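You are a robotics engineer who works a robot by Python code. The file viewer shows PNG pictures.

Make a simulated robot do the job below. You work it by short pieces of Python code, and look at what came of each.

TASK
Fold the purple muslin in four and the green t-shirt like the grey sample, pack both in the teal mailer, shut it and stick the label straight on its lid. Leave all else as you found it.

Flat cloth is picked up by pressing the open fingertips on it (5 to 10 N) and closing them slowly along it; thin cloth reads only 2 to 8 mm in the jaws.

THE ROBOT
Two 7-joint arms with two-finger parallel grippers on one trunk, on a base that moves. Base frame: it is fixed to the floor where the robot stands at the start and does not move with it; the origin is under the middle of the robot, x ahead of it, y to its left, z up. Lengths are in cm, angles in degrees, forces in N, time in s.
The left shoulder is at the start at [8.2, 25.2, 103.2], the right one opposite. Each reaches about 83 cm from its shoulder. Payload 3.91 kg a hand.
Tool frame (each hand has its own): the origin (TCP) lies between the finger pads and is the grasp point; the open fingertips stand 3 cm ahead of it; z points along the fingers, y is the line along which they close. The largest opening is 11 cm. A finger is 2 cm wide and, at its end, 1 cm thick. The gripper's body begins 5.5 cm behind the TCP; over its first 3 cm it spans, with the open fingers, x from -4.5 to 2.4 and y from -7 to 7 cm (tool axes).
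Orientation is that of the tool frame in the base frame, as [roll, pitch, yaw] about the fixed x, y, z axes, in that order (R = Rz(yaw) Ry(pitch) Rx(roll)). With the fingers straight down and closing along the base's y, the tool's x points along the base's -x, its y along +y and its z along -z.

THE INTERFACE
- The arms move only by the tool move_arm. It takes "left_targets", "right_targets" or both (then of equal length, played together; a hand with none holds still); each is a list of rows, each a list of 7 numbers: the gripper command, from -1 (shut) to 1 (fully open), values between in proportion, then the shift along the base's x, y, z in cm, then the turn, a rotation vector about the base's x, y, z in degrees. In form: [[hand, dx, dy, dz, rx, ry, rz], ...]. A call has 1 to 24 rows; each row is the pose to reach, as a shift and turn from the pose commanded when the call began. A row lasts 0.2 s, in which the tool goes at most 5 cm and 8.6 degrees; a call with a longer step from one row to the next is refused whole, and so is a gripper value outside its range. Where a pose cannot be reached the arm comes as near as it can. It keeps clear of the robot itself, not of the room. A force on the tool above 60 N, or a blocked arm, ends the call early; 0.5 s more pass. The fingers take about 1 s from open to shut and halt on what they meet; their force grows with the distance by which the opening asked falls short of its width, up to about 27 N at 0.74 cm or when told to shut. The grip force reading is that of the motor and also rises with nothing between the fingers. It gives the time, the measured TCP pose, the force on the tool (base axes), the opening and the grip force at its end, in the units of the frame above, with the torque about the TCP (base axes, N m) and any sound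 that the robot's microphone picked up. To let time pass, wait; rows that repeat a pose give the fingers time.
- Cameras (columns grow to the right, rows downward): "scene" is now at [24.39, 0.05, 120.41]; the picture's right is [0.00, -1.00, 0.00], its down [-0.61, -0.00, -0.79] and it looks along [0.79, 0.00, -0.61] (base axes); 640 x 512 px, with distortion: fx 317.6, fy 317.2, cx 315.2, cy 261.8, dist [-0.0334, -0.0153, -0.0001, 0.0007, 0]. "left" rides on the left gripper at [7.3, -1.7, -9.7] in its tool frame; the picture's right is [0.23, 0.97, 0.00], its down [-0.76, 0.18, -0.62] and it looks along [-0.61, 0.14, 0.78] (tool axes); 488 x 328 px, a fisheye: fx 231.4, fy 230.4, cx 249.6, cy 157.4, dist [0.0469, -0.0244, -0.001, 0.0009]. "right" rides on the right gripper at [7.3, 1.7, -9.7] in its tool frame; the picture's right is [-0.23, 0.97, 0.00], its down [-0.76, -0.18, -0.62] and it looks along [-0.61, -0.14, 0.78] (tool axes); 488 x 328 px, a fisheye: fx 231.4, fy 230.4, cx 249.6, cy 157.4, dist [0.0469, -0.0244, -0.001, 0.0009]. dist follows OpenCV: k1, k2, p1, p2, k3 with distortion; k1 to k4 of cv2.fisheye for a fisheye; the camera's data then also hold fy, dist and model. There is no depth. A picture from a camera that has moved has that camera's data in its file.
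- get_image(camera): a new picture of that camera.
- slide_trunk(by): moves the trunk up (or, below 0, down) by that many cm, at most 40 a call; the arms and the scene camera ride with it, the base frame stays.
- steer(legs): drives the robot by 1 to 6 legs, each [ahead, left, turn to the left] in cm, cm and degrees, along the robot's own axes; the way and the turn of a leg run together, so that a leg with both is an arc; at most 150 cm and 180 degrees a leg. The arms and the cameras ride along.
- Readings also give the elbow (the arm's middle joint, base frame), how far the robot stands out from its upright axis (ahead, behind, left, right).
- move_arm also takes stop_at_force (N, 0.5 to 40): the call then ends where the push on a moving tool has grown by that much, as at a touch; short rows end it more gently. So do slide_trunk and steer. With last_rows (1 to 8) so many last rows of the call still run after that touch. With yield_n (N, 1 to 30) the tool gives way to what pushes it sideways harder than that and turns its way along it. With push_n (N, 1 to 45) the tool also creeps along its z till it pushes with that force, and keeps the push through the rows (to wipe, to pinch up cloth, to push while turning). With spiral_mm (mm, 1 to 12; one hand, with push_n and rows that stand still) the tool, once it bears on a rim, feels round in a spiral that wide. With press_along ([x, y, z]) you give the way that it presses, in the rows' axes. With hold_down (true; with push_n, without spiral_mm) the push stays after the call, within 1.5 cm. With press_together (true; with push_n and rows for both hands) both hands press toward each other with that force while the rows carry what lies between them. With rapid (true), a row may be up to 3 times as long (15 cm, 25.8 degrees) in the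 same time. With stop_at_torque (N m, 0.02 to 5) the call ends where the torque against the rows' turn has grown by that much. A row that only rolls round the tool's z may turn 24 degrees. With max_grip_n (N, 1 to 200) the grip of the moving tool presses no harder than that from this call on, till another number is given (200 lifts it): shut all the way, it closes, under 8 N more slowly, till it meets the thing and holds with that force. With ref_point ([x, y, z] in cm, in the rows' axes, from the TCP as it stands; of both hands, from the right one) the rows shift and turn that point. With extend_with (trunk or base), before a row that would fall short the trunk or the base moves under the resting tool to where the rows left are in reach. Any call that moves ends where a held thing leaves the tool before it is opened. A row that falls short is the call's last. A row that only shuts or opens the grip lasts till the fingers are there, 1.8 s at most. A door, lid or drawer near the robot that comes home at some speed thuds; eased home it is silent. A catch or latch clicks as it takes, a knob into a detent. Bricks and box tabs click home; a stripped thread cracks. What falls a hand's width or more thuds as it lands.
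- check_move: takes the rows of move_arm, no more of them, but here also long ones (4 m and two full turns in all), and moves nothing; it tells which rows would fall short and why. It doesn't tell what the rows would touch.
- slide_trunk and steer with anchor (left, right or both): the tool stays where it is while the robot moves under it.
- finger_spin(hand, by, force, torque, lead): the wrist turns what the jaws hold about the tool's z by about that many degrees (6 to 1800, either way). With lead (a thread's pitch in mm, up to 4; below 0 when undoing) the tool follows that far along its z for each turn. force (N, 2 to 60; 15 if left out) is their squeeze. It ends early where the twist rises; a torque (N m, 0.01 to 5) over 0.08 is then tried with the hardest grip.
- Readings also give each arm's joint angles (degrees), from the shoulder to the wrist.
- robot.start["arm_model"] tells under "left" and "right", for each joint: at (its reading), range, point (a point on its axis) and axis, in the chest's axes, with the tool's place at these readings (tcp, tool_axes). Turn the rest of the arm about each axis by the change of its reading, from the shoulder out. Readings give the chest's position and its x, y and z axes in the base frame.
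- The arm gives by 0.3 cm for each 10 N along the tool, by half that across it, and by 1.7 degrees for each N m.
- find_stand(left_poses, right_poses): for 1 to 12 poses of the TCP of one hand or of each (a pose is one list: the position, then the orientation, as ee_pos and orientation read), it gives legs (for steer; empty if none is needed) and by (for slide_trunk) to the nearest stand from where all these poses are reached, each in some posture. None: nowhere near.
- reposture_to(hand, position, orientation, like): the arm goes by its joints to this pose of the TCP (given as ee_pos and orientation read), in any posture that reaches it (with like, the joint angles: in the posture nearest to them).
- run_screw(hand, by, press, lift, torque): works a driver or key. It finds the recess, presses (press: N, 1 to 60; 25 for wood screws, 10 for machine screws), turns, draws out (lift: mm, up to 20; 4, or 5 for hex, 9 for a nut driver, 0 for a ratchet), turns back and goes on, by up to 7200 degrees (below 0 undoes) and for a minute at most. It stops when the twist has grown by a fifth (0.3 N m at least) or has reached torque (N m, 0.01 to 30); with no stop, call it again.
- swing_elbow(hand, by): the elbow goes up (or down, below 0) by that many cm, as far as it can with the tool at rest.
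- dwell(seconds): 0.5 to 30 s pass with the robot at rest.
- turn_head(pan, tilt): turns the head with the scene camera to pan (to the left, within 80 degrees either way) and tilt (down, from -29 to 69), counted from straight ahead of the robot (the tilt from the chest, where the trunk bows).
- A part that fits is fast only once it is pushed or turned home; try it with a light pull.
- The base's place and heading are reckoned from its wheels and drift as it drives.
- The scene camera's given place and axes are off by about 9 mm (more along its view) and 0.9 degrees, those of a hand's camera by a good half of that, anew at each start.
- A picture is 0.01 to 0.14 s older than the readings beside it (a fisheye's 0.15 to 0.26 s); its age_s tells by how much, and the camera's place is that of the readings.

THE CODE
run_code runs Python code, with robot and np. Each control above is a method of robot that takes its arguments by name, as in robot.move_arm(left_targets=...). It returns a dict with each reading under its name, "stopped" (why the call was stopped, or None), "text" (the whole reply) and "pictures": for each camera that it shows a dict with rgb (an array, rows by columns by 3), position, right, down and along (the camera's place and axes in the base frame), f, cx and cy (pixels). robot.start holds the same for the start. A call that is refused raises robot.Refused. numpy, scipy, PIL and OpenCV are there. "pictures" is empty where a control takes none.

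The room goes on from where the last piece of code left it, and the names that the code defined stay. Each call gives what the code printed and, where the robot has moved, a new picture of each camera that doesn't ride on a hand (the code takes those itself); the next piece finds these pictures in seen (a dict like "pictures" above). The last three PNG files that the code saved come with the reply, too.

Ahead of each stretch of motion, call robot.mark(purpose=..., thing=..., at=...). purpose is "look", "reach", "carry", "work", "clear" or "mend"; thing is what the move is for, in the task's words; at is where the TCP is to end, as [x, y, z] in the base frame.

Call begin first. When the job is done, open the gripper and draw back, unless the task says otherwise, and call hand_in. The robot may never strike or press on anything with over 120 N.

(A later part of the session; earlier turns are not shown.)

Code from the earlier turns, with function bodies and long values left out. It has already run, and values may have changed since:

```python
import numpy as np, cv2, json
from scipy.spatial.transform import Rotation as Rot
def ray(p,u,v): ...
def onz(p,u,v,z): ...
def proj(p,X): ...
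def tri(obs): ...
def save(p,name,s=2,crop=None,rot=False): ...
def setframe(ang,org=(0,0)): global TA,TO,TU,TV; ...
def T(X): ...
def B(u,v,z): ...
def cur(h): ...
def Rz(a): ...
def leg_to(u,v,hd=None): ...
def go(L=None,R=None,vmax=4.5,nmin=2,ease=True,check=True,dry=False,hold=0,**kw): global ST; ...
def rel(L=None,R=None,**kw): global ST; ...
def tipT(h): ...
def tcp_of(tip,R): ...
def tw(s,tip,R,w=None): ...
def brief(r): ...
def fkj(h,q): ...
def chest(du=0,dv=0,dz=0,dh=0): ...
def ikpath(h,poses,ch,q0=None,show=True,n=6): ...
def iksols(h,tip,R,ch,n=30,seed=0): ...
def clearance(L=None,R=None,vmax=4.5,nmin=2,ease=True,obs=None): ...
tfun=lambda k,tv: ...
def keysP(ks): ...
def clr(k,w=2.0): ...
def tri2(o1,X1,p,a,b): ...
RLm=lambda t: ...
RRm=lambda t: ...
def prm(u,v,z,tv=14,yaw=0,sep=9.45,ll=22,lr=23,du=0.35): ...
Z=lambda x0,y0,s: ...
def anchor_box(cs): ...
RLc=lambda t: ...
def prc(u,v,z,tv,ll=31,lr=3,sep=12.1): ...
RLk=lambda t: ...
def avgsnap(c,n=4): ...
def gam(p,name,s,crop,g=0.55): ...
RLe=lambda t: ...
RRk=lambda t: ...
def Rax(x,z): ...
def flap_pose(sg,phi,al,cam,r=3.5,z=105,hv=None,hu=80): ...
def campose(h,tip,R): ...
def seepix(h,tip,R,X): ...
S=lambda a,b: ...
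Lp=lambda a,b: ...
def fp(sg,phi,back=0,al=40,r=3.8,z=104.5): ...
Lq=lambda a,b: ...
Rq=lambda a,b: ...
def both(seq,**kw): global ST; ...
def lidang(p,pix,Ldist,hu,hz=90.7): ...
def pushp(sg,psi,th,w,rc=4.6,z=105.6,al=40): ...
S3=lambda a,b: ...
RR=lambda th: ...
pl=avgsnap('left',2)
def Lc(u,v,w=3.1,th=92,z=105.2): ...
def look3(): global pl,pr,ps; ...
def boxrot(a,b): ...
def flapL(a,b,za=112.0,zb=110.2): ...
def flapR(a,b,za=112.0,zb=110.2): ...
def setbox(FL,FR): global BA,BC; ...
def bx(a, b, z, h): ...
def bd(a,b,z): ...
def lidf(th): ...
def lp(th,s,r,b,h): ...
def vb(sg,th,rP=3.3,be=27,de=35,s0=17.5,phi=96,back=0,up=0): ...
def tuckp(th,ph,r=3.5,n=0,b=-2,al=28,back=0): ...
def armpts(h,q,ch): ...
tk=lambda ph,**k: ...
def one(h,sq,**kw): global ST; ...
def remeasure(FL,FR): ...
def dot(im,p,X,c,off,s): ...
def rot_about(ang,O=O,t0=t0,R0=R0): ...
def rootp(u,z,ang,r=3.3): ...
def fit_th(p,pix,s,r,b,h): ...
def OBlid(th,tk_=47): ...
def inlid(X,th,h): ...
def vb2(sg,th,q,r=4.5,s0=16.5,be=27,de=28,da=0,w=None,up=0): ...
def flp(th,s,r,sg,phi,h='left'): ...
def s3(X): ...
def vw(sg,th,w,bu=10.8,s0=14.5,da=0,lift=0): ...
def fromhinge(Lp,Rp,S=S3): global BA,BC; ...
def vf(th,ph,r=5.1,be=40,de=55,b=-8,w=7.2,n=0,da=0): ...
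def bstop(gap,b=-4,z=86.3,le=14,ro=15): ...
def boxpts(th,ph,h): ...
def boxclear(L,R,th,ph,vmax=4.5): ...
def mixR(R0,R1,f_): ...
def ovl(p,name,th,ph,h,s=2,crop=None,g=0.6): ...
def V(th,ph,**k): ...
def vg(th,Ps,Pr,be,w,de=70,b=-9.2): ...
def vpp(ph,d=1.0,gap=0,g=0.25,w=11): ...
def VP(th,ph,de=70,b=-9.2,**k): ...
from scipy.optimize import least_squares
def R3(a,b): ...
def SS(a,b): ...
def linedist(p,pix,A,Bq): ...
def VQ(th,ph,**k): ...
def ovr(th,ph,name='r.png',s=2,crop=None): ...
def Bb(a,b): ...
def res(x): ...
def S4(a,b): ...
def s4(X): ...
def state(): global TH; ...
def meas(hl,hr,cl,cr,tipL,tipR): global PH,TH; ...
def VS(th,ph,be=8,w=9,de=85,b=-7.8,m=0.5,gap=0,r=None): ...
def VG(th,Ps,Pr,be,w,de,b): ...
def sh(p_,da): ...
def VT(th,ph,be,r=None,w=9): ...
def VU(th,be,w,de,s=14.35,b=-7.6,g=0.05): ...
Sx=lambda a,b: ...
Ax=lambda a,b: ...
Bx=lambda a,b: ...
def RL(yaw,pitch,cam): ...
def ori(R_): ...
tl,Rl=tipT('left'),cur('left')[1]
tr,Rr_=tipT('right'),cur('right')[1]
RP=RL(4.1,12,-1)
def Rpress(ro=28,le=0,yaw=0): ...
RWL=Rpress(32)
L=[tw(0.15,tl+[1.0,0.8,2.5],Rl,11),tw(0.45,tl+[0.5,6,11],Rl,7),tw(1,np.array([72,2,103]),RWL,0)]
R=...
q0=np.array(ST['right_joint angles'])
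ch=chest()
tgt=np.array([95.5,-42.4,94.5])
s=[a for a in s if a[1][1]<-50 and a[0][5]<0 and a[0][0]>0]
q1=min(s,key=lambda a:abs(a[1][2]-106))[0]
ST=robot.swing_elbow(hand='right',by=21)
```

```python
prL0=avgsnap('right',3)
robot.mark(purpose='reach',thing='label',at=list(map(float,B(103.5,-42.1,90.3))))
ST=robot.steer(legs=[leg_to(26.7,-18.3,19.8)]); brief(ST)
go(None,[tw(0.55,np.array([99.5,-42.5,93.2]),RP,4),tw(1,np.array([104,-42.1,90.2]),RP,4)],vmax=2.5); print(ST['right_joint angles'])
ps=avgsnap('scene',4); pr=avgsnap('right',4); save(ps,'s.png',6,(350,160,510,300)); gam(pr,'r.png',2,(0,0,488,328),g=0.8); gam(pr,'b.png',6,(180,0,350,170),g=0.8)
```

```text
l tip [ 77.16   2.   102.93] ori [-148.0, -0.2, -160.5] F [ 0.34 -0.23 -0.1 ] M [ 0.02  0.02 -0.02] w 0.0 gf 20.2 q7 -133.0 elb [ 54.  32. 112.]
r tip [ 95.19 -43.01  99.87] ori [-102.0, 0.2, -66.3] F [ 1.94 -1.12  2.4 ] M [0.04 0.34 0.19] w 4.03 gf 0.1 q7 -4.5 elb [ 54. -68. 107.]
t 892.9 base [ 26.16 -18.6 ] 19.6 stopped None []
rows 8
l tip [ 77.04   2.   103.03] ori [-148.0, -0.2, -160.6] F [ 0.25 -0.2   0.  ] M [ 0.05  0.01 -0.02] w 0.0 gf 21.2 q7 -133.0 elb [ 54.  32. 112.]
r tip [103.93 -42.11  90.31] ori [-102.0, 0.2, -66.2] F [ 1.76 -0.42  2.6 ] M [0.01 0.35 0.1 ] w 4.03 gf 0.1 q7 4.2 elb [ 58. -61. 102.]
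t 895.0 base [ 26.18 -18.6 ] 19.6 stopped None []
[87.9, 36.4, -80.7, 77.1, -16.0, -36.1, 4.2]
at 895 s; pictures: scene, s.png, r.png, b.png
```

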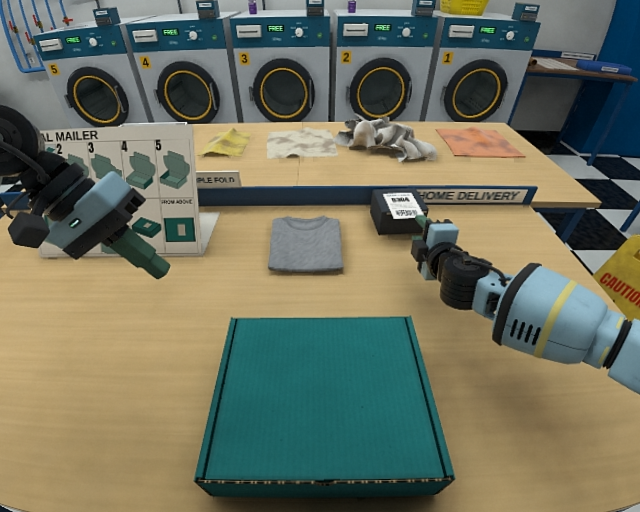

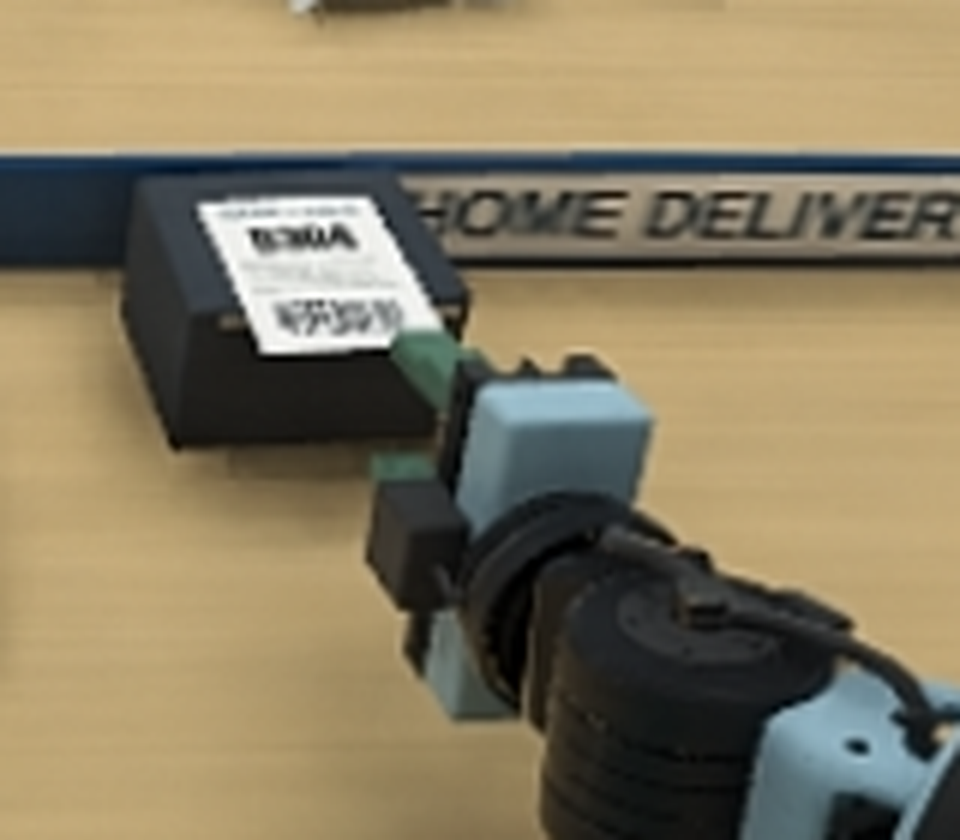

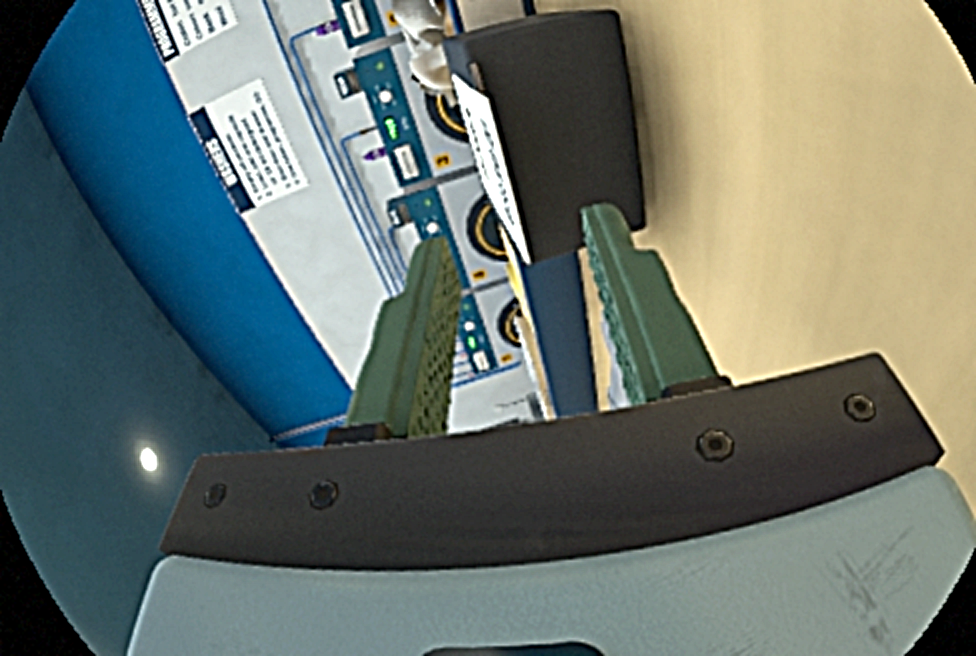

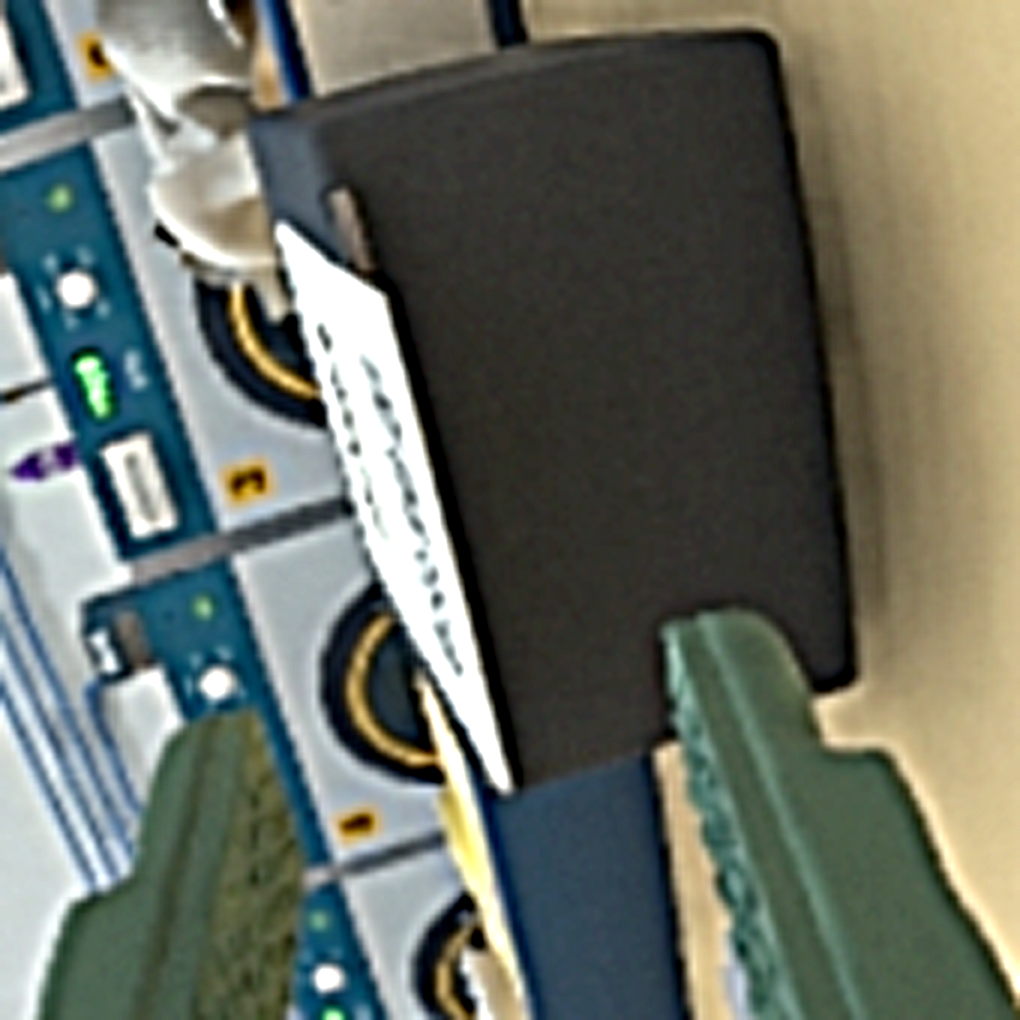

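```python
H6=lambda a,b:np.array([180+a/6-0.5,b/6-0.5]); S6=lambda a,b:np.array([350+a/6-0.5,160+b/6-0.5])
def labc(x,W=7.62,Ln=11.4):
    u,v,z,a=x[:4]; a=np.radians(a); e=np.array([np.cos(a),np.sin(a),0]); l=np.array([-np.sin(a),np.cos(a),0]); F=np.array([u,v,z])
    return dict(FL=F+l*W/2,FR=F-l*W/2,BL=F+l*W/2+e*Ln,BR=F-l*W/2+e*Ln)
oh=dict(FR=(388,292),FL=(512,792),BR=(280,224),BL=(412,655)); os_=dict(FL=(260,354),BL=(197,203),BR=(372,196))
def res(x):
    c=labc(x); r=[]
    for k,v in oh.items(): r+=list((proj(pr,B(*c[k]))[0]-H6(*v))*(0.3 if k=='BL' else 1))
    return np.array(r)
s_=least_squares(res,[108.6,-41.6,89.4,4]); print('hand',s_.x.round(2),res(s_.x).round(1))
for k,v in os_.items(): print(k,T(onz(ps,*S6(*v),89.4)).round(2))
for k in('FL','BL','BR'):
    X,e=tri([(ps,*S6(*os_[k])),(pr,*H6(*oh[k]))]); print(k,T(X).round(2),e)
print('block bottom R',T(onz(pr,*H6(775,35),82)).round(2),'L',T(onz(pr,*H6(858,682),82)).round(2), 'cam',T(pr['position']))
save(prL0,'a.png',8,(250,0,350,90))
```

```text
hand [109.24 -41.64  89.35   6.28] [-0.3 -0.4  0.1  0.7  0.9  1.  -1.6 -4.5]
FL [108.53 -36.91  89.4 ]
BL [120.08 -36.22  89.4 ]
BR [120.67 -44.05  89.4 ]
FL [109.48 -37.26  89.02] [0.25, 0.25]
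BL [118.38 -35.59  89.81] [0.58, 0.58]
BR [121.   -44.24  89.32] [0.13, 0.13]
block bottom R [113.25 -47.13  82.  ] L [112.12 -35.59  82.  ] cam [ 92.36 -50.08  91.92]
at 895 s; pictures: a.png
```

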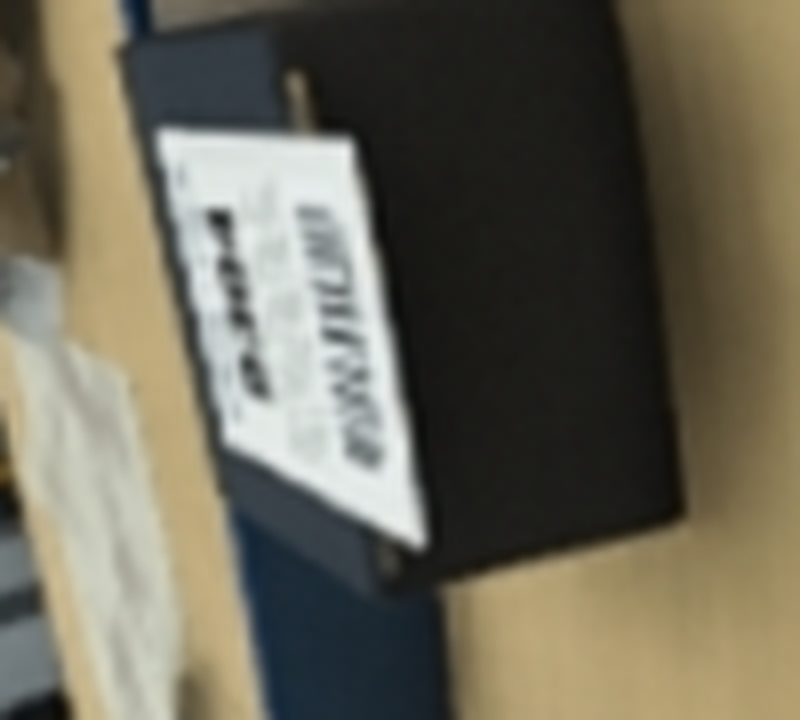

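```python
RP=RL(4.6,12,-1); pick=np.array([111.35,-41.5,89.1])
robot.mark(purpose='reach',thing='label',at=list(map(float,B(*tcp_of(pick,RP)))))
go(None,[tw(1,pick,RP,3)],vmax=2.0)
pr=avgsnap('right',3); gam(pr,'a.png',4,(150,0,380,220),g=0.8)
print(ST['right_joint angles'])
```

```text
rows 6
l tip [ 77.04   1.99 103.03] ori [-148.0, -0.2, -160.6] F [ 0.28 -0.42  0.1 ] M [ 0.07  0.02 -0.02] w 0.0 gf 21.4 q7 -133.0 elb [ 54.  32. 112.]
r tip [111.28 -41.49  89.12] ori [-102.1, -0.3, -65.6] F [ 1.78 -0.96  1.9 ] M [0.02 0.28 0.16] w 2.92 gf 0.0 q7 6.9 elb [ 62. -53. 102.]
t 896.7 base [ 26.18 -18.6 ] 19.6 stopped None []
[90.2, 21.5, -77.3, 46.8, -21.9, -19.9, 6.9]
at 897 s; pictures: scene, a.png
```

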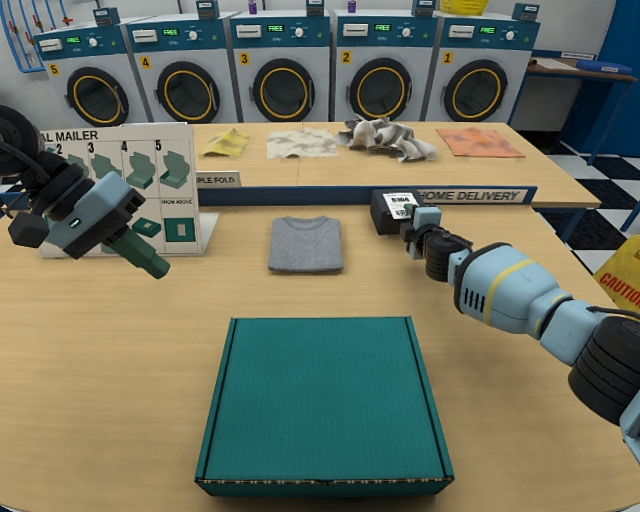

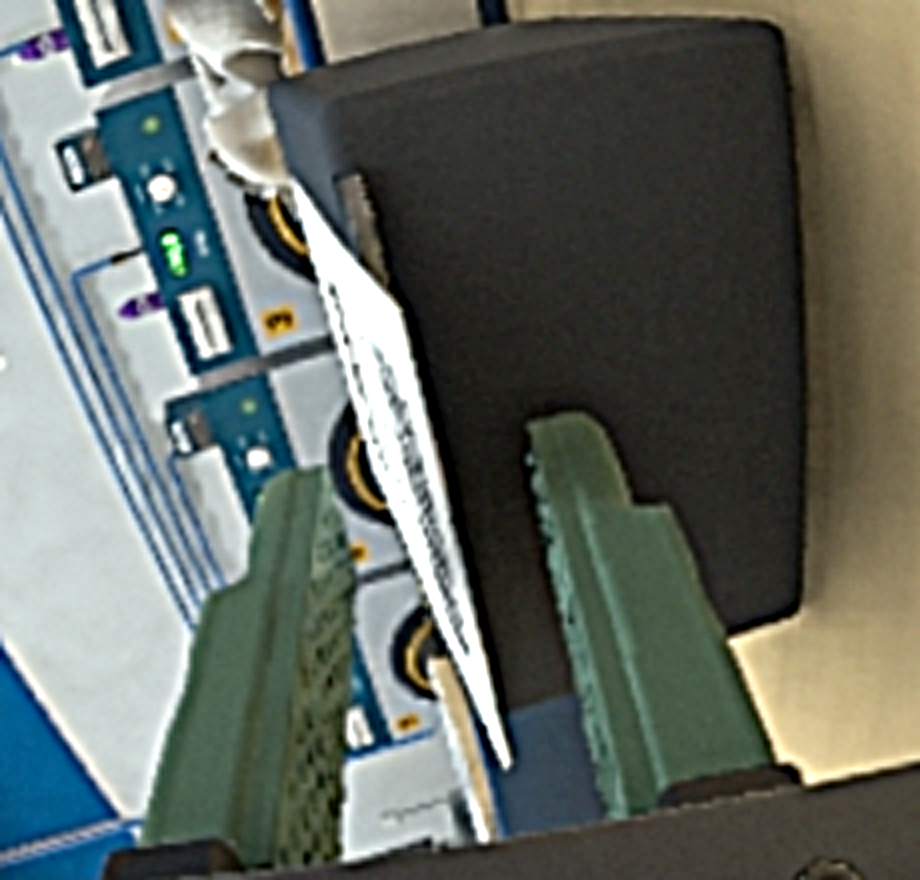

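```python
H4=lambda a,b:np.array([150+a/4-0.5,b/4-0.5]); oh=dict(FR=(404,310),FL=(510,770),BR=(296,185))
def res(x):
    c=labc(x); return np.concatenate([proj(pr,B(*c[k]))[0]-H4(*v) for k,v in oh.items()])
s_=least_squares(res,[108.6,-41.6,89.4,4]); print('hand',s_.x.round(2),res(s_.x).round(1),'tip',tipT('right'))
```

```text
hand [109.21 -41.62  89.33   5.37] [-0.  -0.  -0.3  0.1  0.4 -0.1] tip [111.28 -41.49  89.12]
at 897 s; pictures: none, as the robot has not moved
```

```python
robot.mark(purpose='work',thing='label',at=list(map(float,cur('right')[0])))
rel(R=[(0,0,0,0)])
pr=avgsnap('right',3); gam(pr,'a.png',4,(150,0,380,220),g=0.8); ps=avgsnap('scene',4); save(ps,'s.png',8,(355,170,475,280))
```

```text
l tip [ 76.99   2.02 102.98] ori [-147.9, -0.1, -160.6] F [ 0.5  -0.39  0.  ] M [ 0.06  0.05 -0.04] w 0.0 gf 21.2 q7 -133.0 elb [ 54.  32. 112.]
r tip [111.31 -41.49  89.67] ori [-101.3, -0.5, -65.6] F [ 1.21 -1.07  9.9 ] M [-0.03 -0.12  0.13] w 0.0 gf 25.7 q7 7.3 elb [ 62. -53. 102.]
t 897.5 base [ 26.18 -18.6 ] 19.6 stopped None []
at 898 s; pictures: scene, a.png, s.png
```

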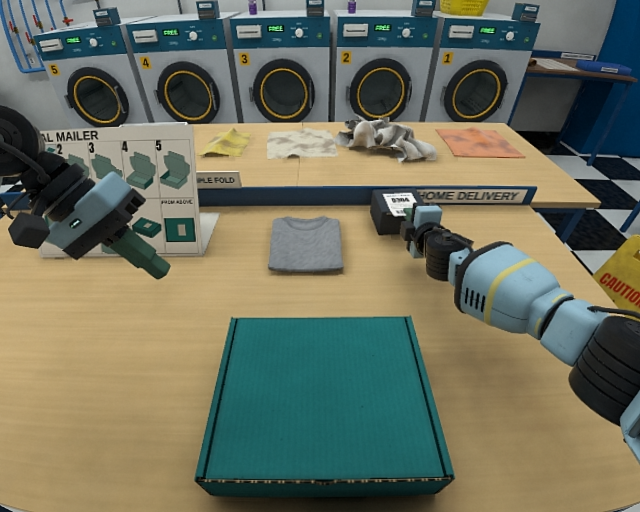

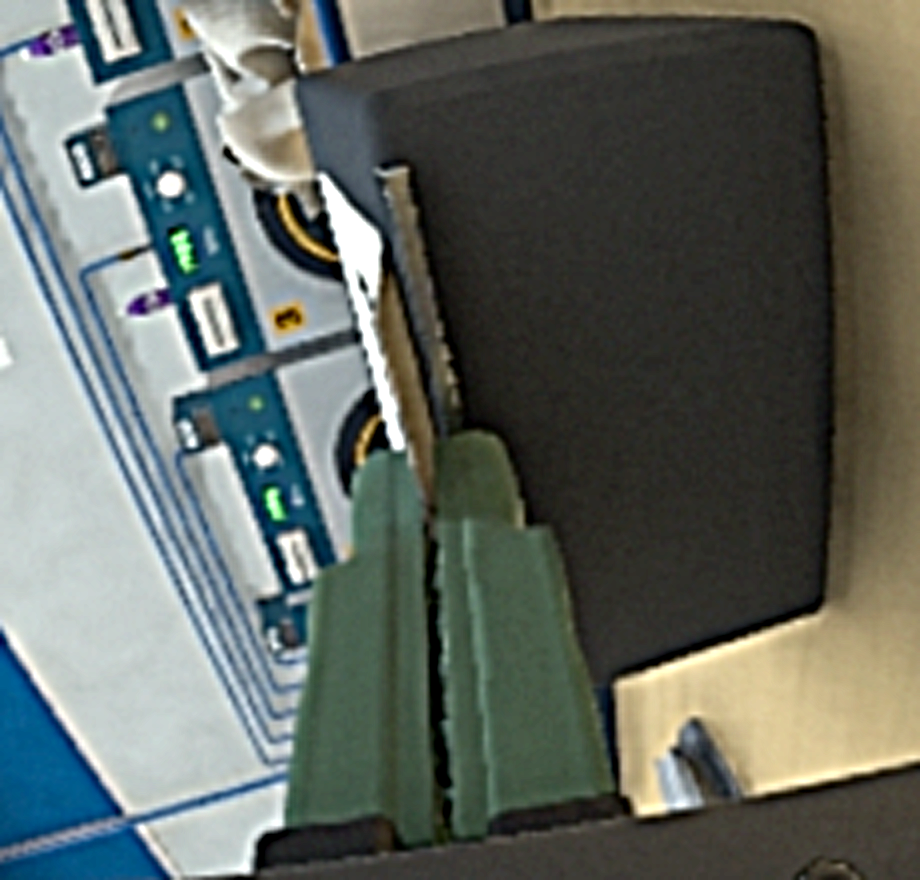

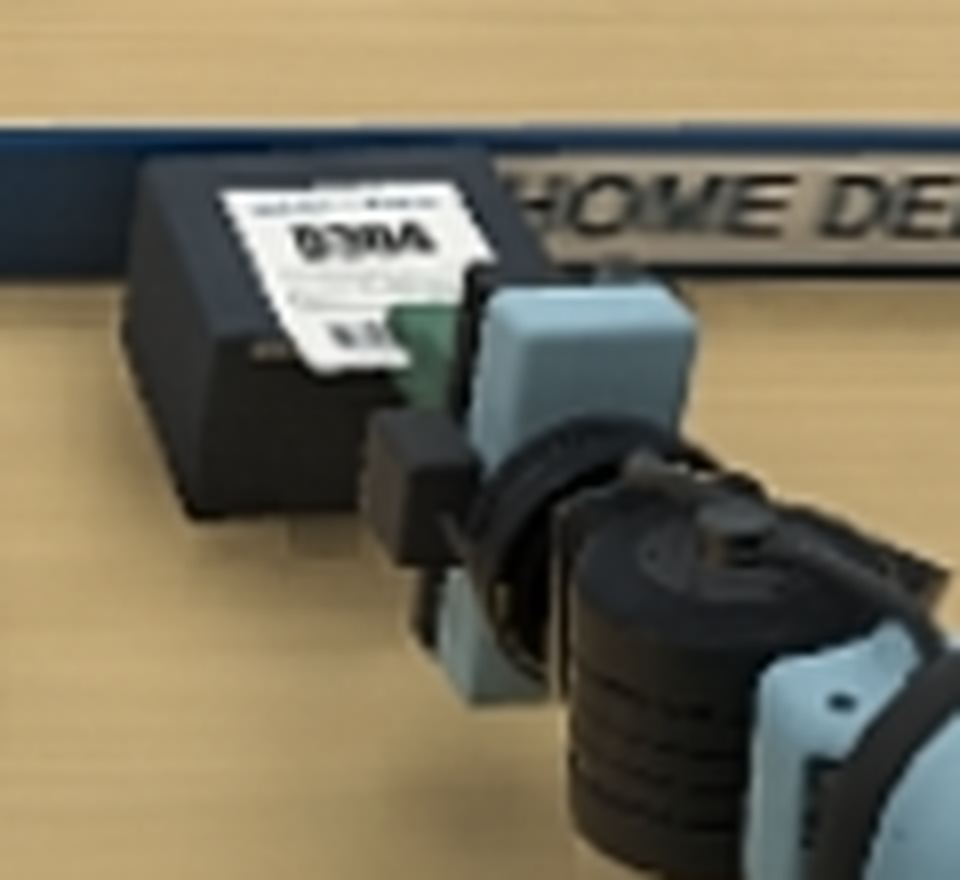

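```python
robot.mark(purpose='work',thing='label',at=list(map(float,cur('right')[0]+[0,0,2.5])))
rel(R=[(0,0,0,0.4),(0,0,0,0.9),(0,0,0,1.4),(0,0,0,1.9),(0,-0.05,0,2.4),(0,-0.1,0,2.8),(0,-0.1,0,2.9)],stop_at_force=16)
pr=avgsnap('right',3); gam(pr,'a.png',4,(150,0,380,220),g=0.8); ps=avgsnap('scene',4); save(ps,'s.png',8,(355,160,475,270))
```

```text
l tip [ 77.04   2.   103.  ] ori [-147.9, -0.2, -160.5] F [ 0.4  -0.36  0.2 ] M [ 0.06  0.03 -0.03] w 0.0 gf 21.0 q7 -133.0 elb [ 54.  32. 112.]
r tip [111.26 -41.49  91.97] ori [-102.0, -0.3, -65.6] F [ 1.65 -1.33  2.  ] M [0.04 0.29 0.21] w 0.0 gf 25.6 q7 2.0 elb [ 62. -55. 104.]
t 899.2 base [ 26.18 -18.6 ] 19.6 stopped None []
at 899 s; pictures: scene, a.png, s.png
```

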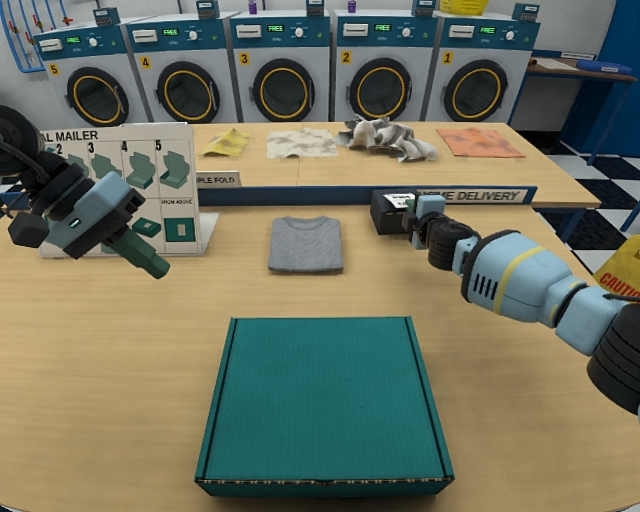

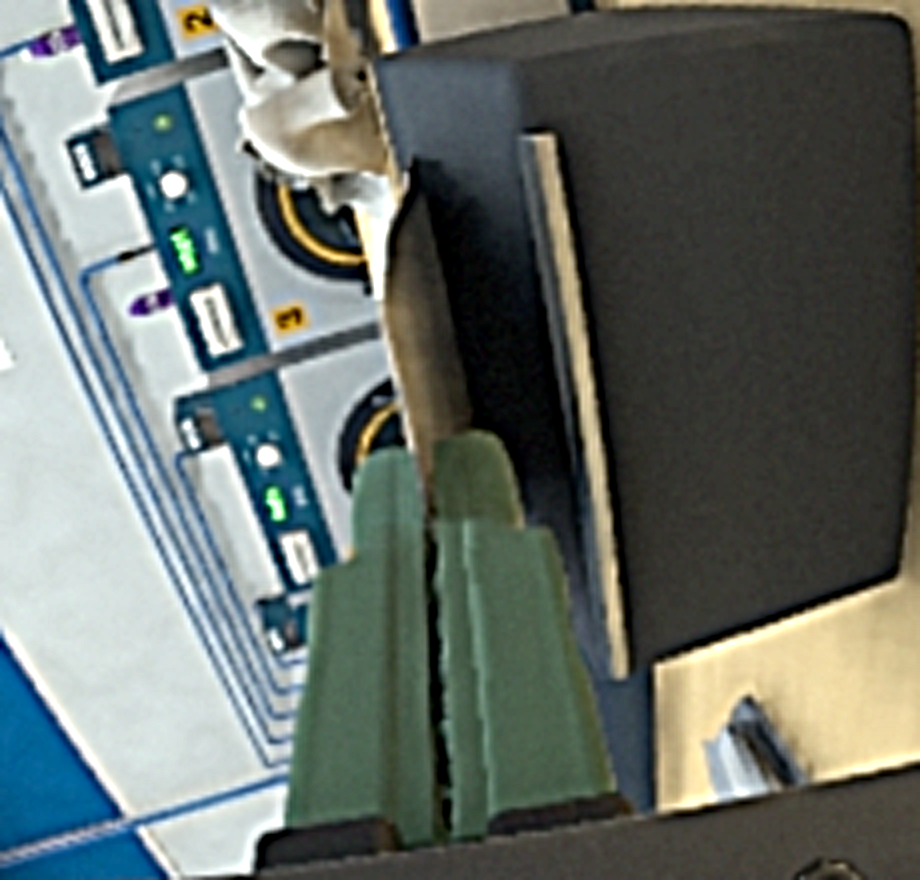

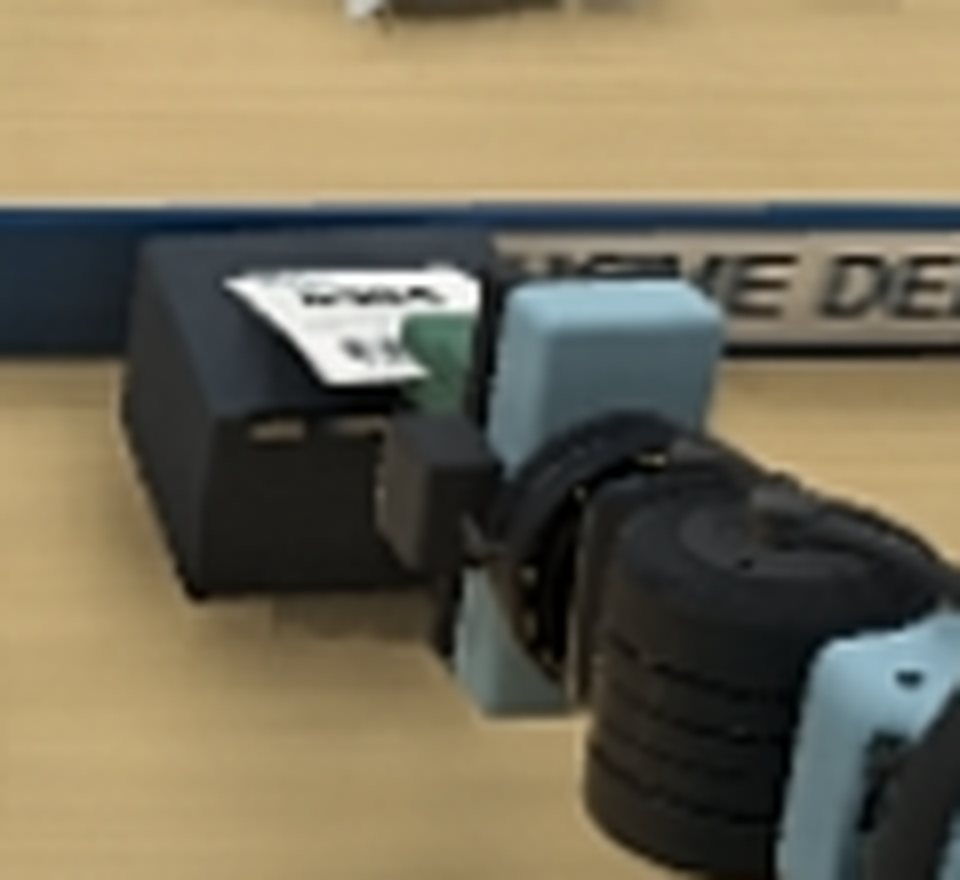

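```python
robot.mark(purpose='carry',thing='label',at=list(map(float,cur('right')[0]-5*TU+[0,0,6])))
rel(R=[(0,-0.05,0,0.5),(0,-0.2,0,1.3),(0,-0.5,0,2.2),(0,-1.1,0,3.3),(0,-2.0,0,4.4),(0,-3.3,0,5.3),(0,-4.5,0,5.8),(0,-5,0,6)],stop_at_force=6)
pr=avgsnap('right',3); gam(pr,'a.png',4,(150,0,380,220),g=0.8); ps=avgsnap('scene',4); save(ps,'s.png',7,(355,150,495,270))
```

```text
l tip [ 77.06   2.   103.01] ori [-147.9, -0.2, -160.5] F [ 0.59 -0.42  0.2 ] M [ 0.07  0.08 -0.05] w 0.0 gf 20.9 q7 -133.1 elb [ 54.  32. 112.]
r tip [106.21 -41.48  97.96] ori [-101.9, -0.2, -65.6] F [ 1.72 -0.83  2.2 ] M [0.02 0.3  0.15] w 0.0 gf 26.1 q7 -3.4 elb [ 60. -61. 107.]
t 903.1 base [ 26.18 -18.6 ] 19.6 stopped None []
at 903 s; pictures: scene, a.png, s.png
```

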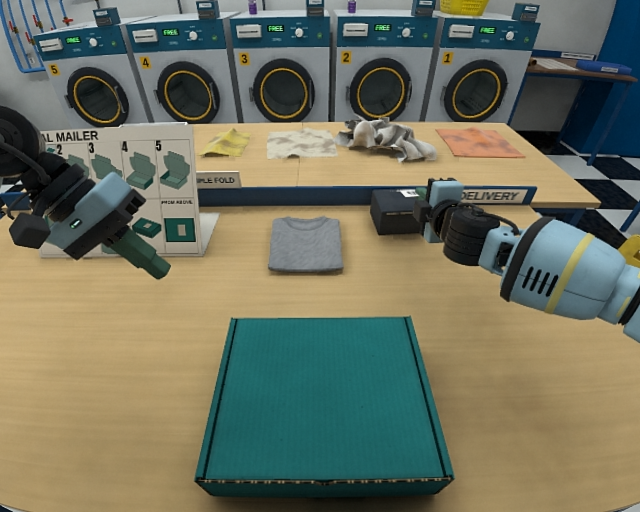

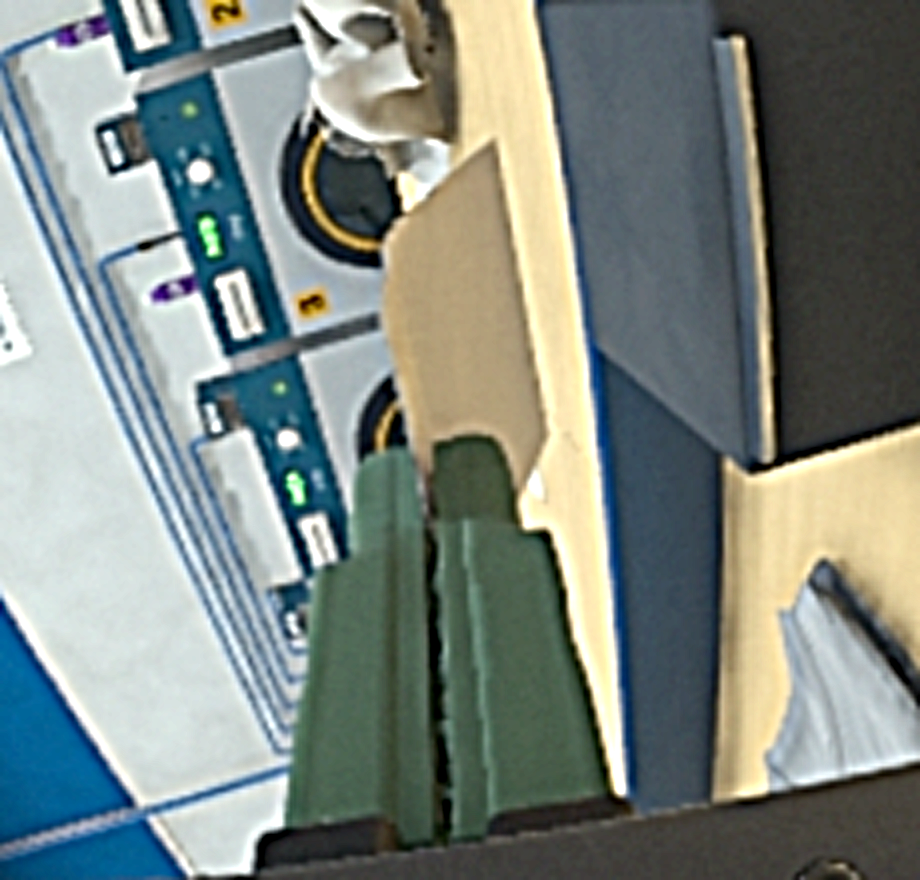

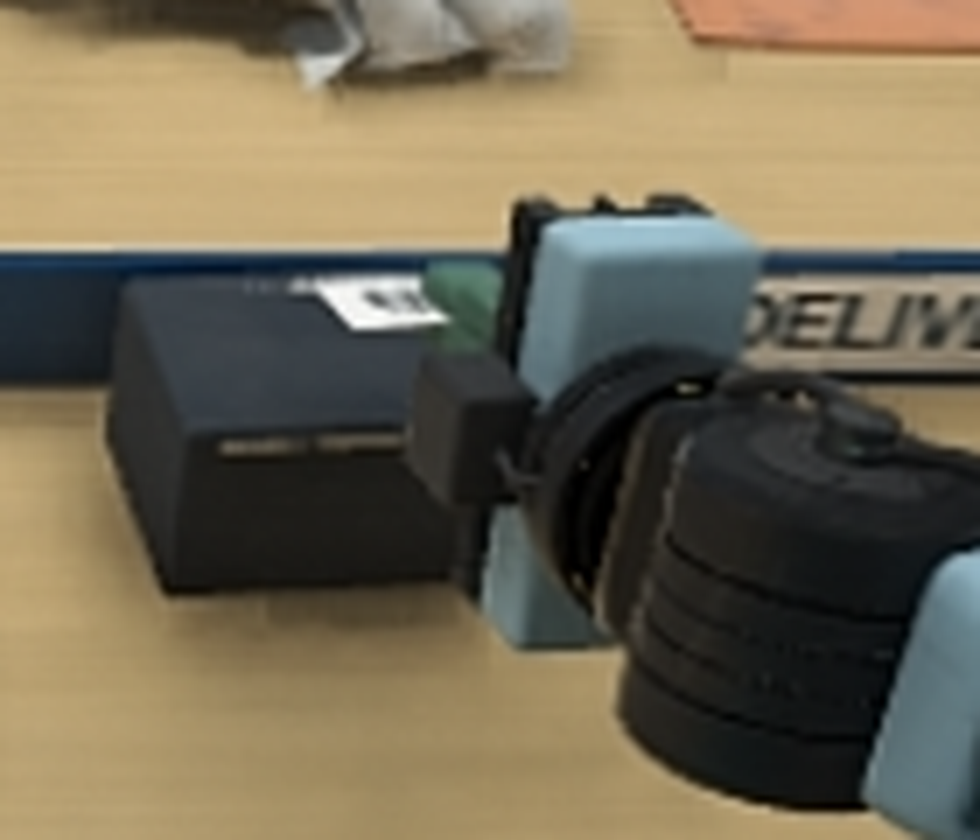

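```python
def intool(p,pix,xt):
    P,R_=cur('right'); o,d=ray(p,*pix); o=R_.T@(o-P); d=R_.T@d; t=(xt-o[0])/d[0]; return o+t*d
for nm,pix,xt in(('BR',(496,141),3.81),('BL',(546,432),-3.81),('e1',(392,232),3.81),('e2',(384,280),3.81),('e3',(396,355),3.81),('e4',(412,440),3.81),('e5',(440,185),3.81)):
    print(nm,intool(pr,H4(*pix),xt).round(2))
RQ=RL(0.3,12,-1)
for du,dv in((-17,0),(-17,5.6),(-20,8)):
    ch=chest(du,dv); print(du,dv)
    ikpath('right',[(np.array([106.2+du,-41.5+dv,98]),RP),(np.array([75,-28,99]),RQ),(np.array([64.5,-22,97]),RQ),(np.array([63.7,-22,92]),RQ),(np.array([53,-22,92]),RQ)],ch)
    ikpath('left',[(np.array([72,-21.5,90.7]),RWL),(np.array([62,-21.5,90.7]),RWL)],ch)
```

```text
BR [ 3.81  2.32 11.28]
BL [-3.81  2.31 12.09]
e1 [3.81 0.08 4.8 ]
e2 [ 3.81 -0.02  2.29]
e3 [ 3.81  0.14 -0.46]
e4 [ 3.81  0.27 -2.45]
e5 [3.81 0.94 7.63]
-17 0
  r [ 89. -42.  98.] [ 99.  36. -85.  77.  -2. -36.  -3.] err 0.0 elb [ 43. -61. 107.]
  r [ 75 -28  99] [ 95.  29. -86. 108.  -7. -78.  -2.] err 0.0 elb [ 44. -58. 105.]
  r [ 64. -22.  97.] [ 90.  21. -91. 119. -14. -98.  -1.] err 0.0 elb [ 45. -53. 101.]
  r [ 64. -22.  92.] [ 86.  21. -95. 116. -20. -96.   3.] err 0.0 elb [ 43. -53.  99.]
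  r [ 53 -22  92] [  78.   18. -100.  130.  -31. -113.   -2.] err 0.0 elb [ 41. -51.  95.]
  l [ 72. -22.  91.] [ 101.   10.  -73.   57.  -86.   72. -139.] err 0.0 elb [ 48.   9. 108.]
  l [ 62. -22.  91.] [  98.   22.  -75.   89.  -92.   69. -118.] err 0.0 elb [ 46.  16. 106.]
-17 5.6
  r [ 89. -36.  98.] [ 99.  36. -85.  77.  -2. -36.  -3.] err 0.0 elb [ 43. -56. 107.]
  r [ 75 -28  99] [ 95.  39. -85. 112.  -6. -73.  -2.] err 0.0 elb [ 42. -57. 106.]
  r [ 64. -22.  97.] [ 89.  31. -90. 126. -14. -94.  -1.] err 0.0 elb [ 42. -53. 102.]
  r [ 64. -22.  92.] [ 84.  31. -94. 122. -21. -92.   3.] err 0.0 elb [ 41. -53. 100.]
  r [ 53 -22  92] [  78.   29. -102.  137.  -32. -109.   -0.] err 0.0 elb [ 40. -52.  96.]
  l [ 72. -22.  91.] [ 103.    1.  -73.   48.  -87.   71. -139.] err 0.0 elb [ 48.  10. 109.]
  l [ 62. -22.  91.] [  99.   14.  -77.   83.  -94.   67. -115.] err 0.0 elb [ 47.  17. 107.]
-20 8
  r [ 86. -34.  98.] [ 99.  36. -85.  77.  -2. -36.  -3.] err 0.0 elb [ 40. -53. 107.]
  r [ 75 -28  99] [ 96.  40. -85. 106.  -5. -66.  -2.] err 0.0 elb [ 38. -55. 106.]
  r [ 64. -22.  97.] [ 90.  36. -89. 123. -13. -87.  -1.] err 0.0 elb [ 39. -53. 103.]
  r [ 64. -22.  92.] [ 85.  35. -92. 119. -19. -85.   4.] err 0.0 elb [ 38. -52. 101.]
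  r [ 53 -22  92] [  79.   36.  -98.  136.  -29. -102.    1.] err 0.0 elb [ 36. -53.  98.]
  l [ 72. -22.  91.] [ 108.  -17.  -71.   11.  -83.   73. -157.] err 0.3 elb [ 43.   2. 112.]
  l [ 62. -22.  91.] [ 101.    7.  -77.   71.  -92.   67. -121.] err 0.0 elb [ 45.  16. 107.]
at 903 s; pictures: none, as the robot has not moved
```

```python
robot.mark(purpose='carry',thing='label',at=list(map(float,B(*tcp_of([64.8,-22.1,97.5],RQ)))))
ST=robot.steer(legs=[leg_to(8.2,-14.6,19.7)]); brief(ST)
ps=avgsnap('scene',4); save(ps,'s.png',4,(200,180,500,420))
```

```text
l tip [ 58.91   6.24 103.05] ori [-147.9, -0.1, -160.2] F [ 0.12 -0.26  0.2 ] M [ 0.06  0.01 -0.01] w 0.0 gf 21.3 q7 -133.1 elb [ 36.  36. 112.]
r tip [ 88.34 -36.99  98.07] ori [-101.9, -0.2, -65.3] F [ 1.18 -0.85  2.  ] M [0.03 0.26 0.15] w 0.0 gf 26.4 q7 -3.5 elb [ 42. -57. 107.]
t 904.9 base [  8.47 -14.56] 20.2 stopped None []
at 905 s; pictures: scene, s.png
```

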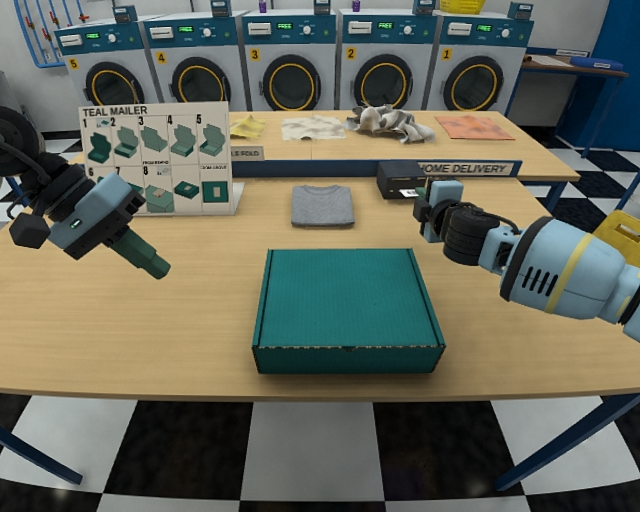

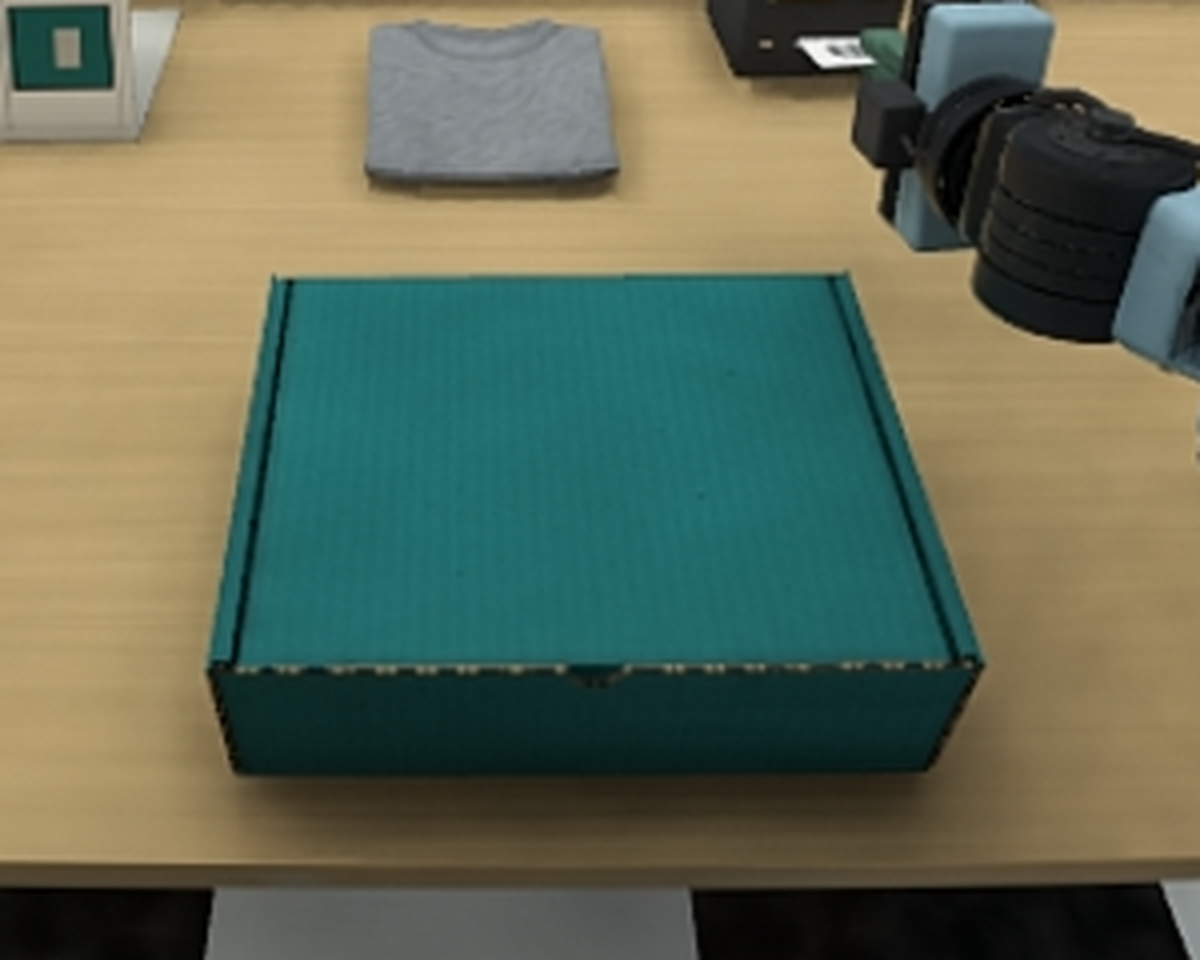

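```python
Sq=lambda a,b:np.array([200+a/4-0.5,180+b/4-0.5])
fromhinge((273,275),(849,272),Sq); c1,a1=BC.copy(),BA
cs=np.array([T(onz(ps,*Sq(*x),90.6)) for x in((206,669),(986,663))]); print(cs.round(2),np.linalg.norm(cs[0]-cs[1])); setbox(cs[0],cs[1])
BC=(BC+c1)/2; BA=(BA+a1)/2; print(BC,BA)
RQ=RL(BA,14,-1); hov=bx(-2.4,-1.9,97.3,'right'); hl=bx(4,7,98,'left')
tl=tipT('left'); tr=tipT('right')
L=[tw(1,hl,RWL,0)]; R=[tw(0.55,np.array([74,-27.5,99.3]),RQ,0),tw(1,hov,RQ,0)]
boxclear(L,R,90,90); clearance(L,R,obs={})
robot.mark(purpose='carry',thing='label',at=list(map(float,B(*tcp_of(hov,RQ)))))
go(L,R,vmax=2.6); print(ST['right_joint angles'])
def look4():
    global ps,pl,pr
    ps=avgsnap('scene',3); save(ps,'s.png',5,(230,210,470,400)); pl=avgsnap('left',3); pr=avgsnap('right',3); gam(pl,'l.png',2,(0,0,488,328),g=0.8); gam(pr,'r.png',2,(0,0,488,328),g=0.8)
look4()
```

```text
[[ 78.29  -4.49  90.7 ]
 [ 78.56 -34.12  90.7 ]] width 29.63
box centre [ 66.98 -19.41] rot 0.5
[[ 55.05  -4.66  90.6 ]
 [ 55.37 -34.43  90.6 ]] 29.77026015559333
box centre [ 66.91 -19.42] rot 0.6
[ 66.94 -19.41] 0.5730227019746301
left 10 [15.6 14.6 13.2 11.4  9.8  8.7  8.   7.5  7.2  6.9] table 15.6
right 10 [2.7 3.1 3.5 3.8 4.  3.9 3.4 2.9 2.6 2.5] table 10.7
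n 10 hand-hand [37. 34. 30. 25. 20. 15. 13. 12. 10. 10.] {}
rows 17
l tip [ 70.89 -12.34  97.96] ori [-147.8, -0.3, -160.2] F [ 0.47 -0.17  0.1 ] M [ 0.05  0.05 -0.03] w 0.0 gf 20.8 q7 -137.0 elb [ 47.  18. 111.]
r tip [ 64.53 -22.07  97.25] ori [-104.1, 0.0, -69.5] F [ 1.5  -0.85  1.8 ] M [0.05 0.25 0.13] w 0.0 gf 26.5 q7 -1.1 elb [ 43. -53. 103.]
t 908.8 base [  8.43 -14.56] 20.2 stopped None []
[91.4, 29.2, -89.7, 123.4, -9.7, -93.7, -1.1]
at 909 s; pictures: scene, s.png, l.png, r.png
```

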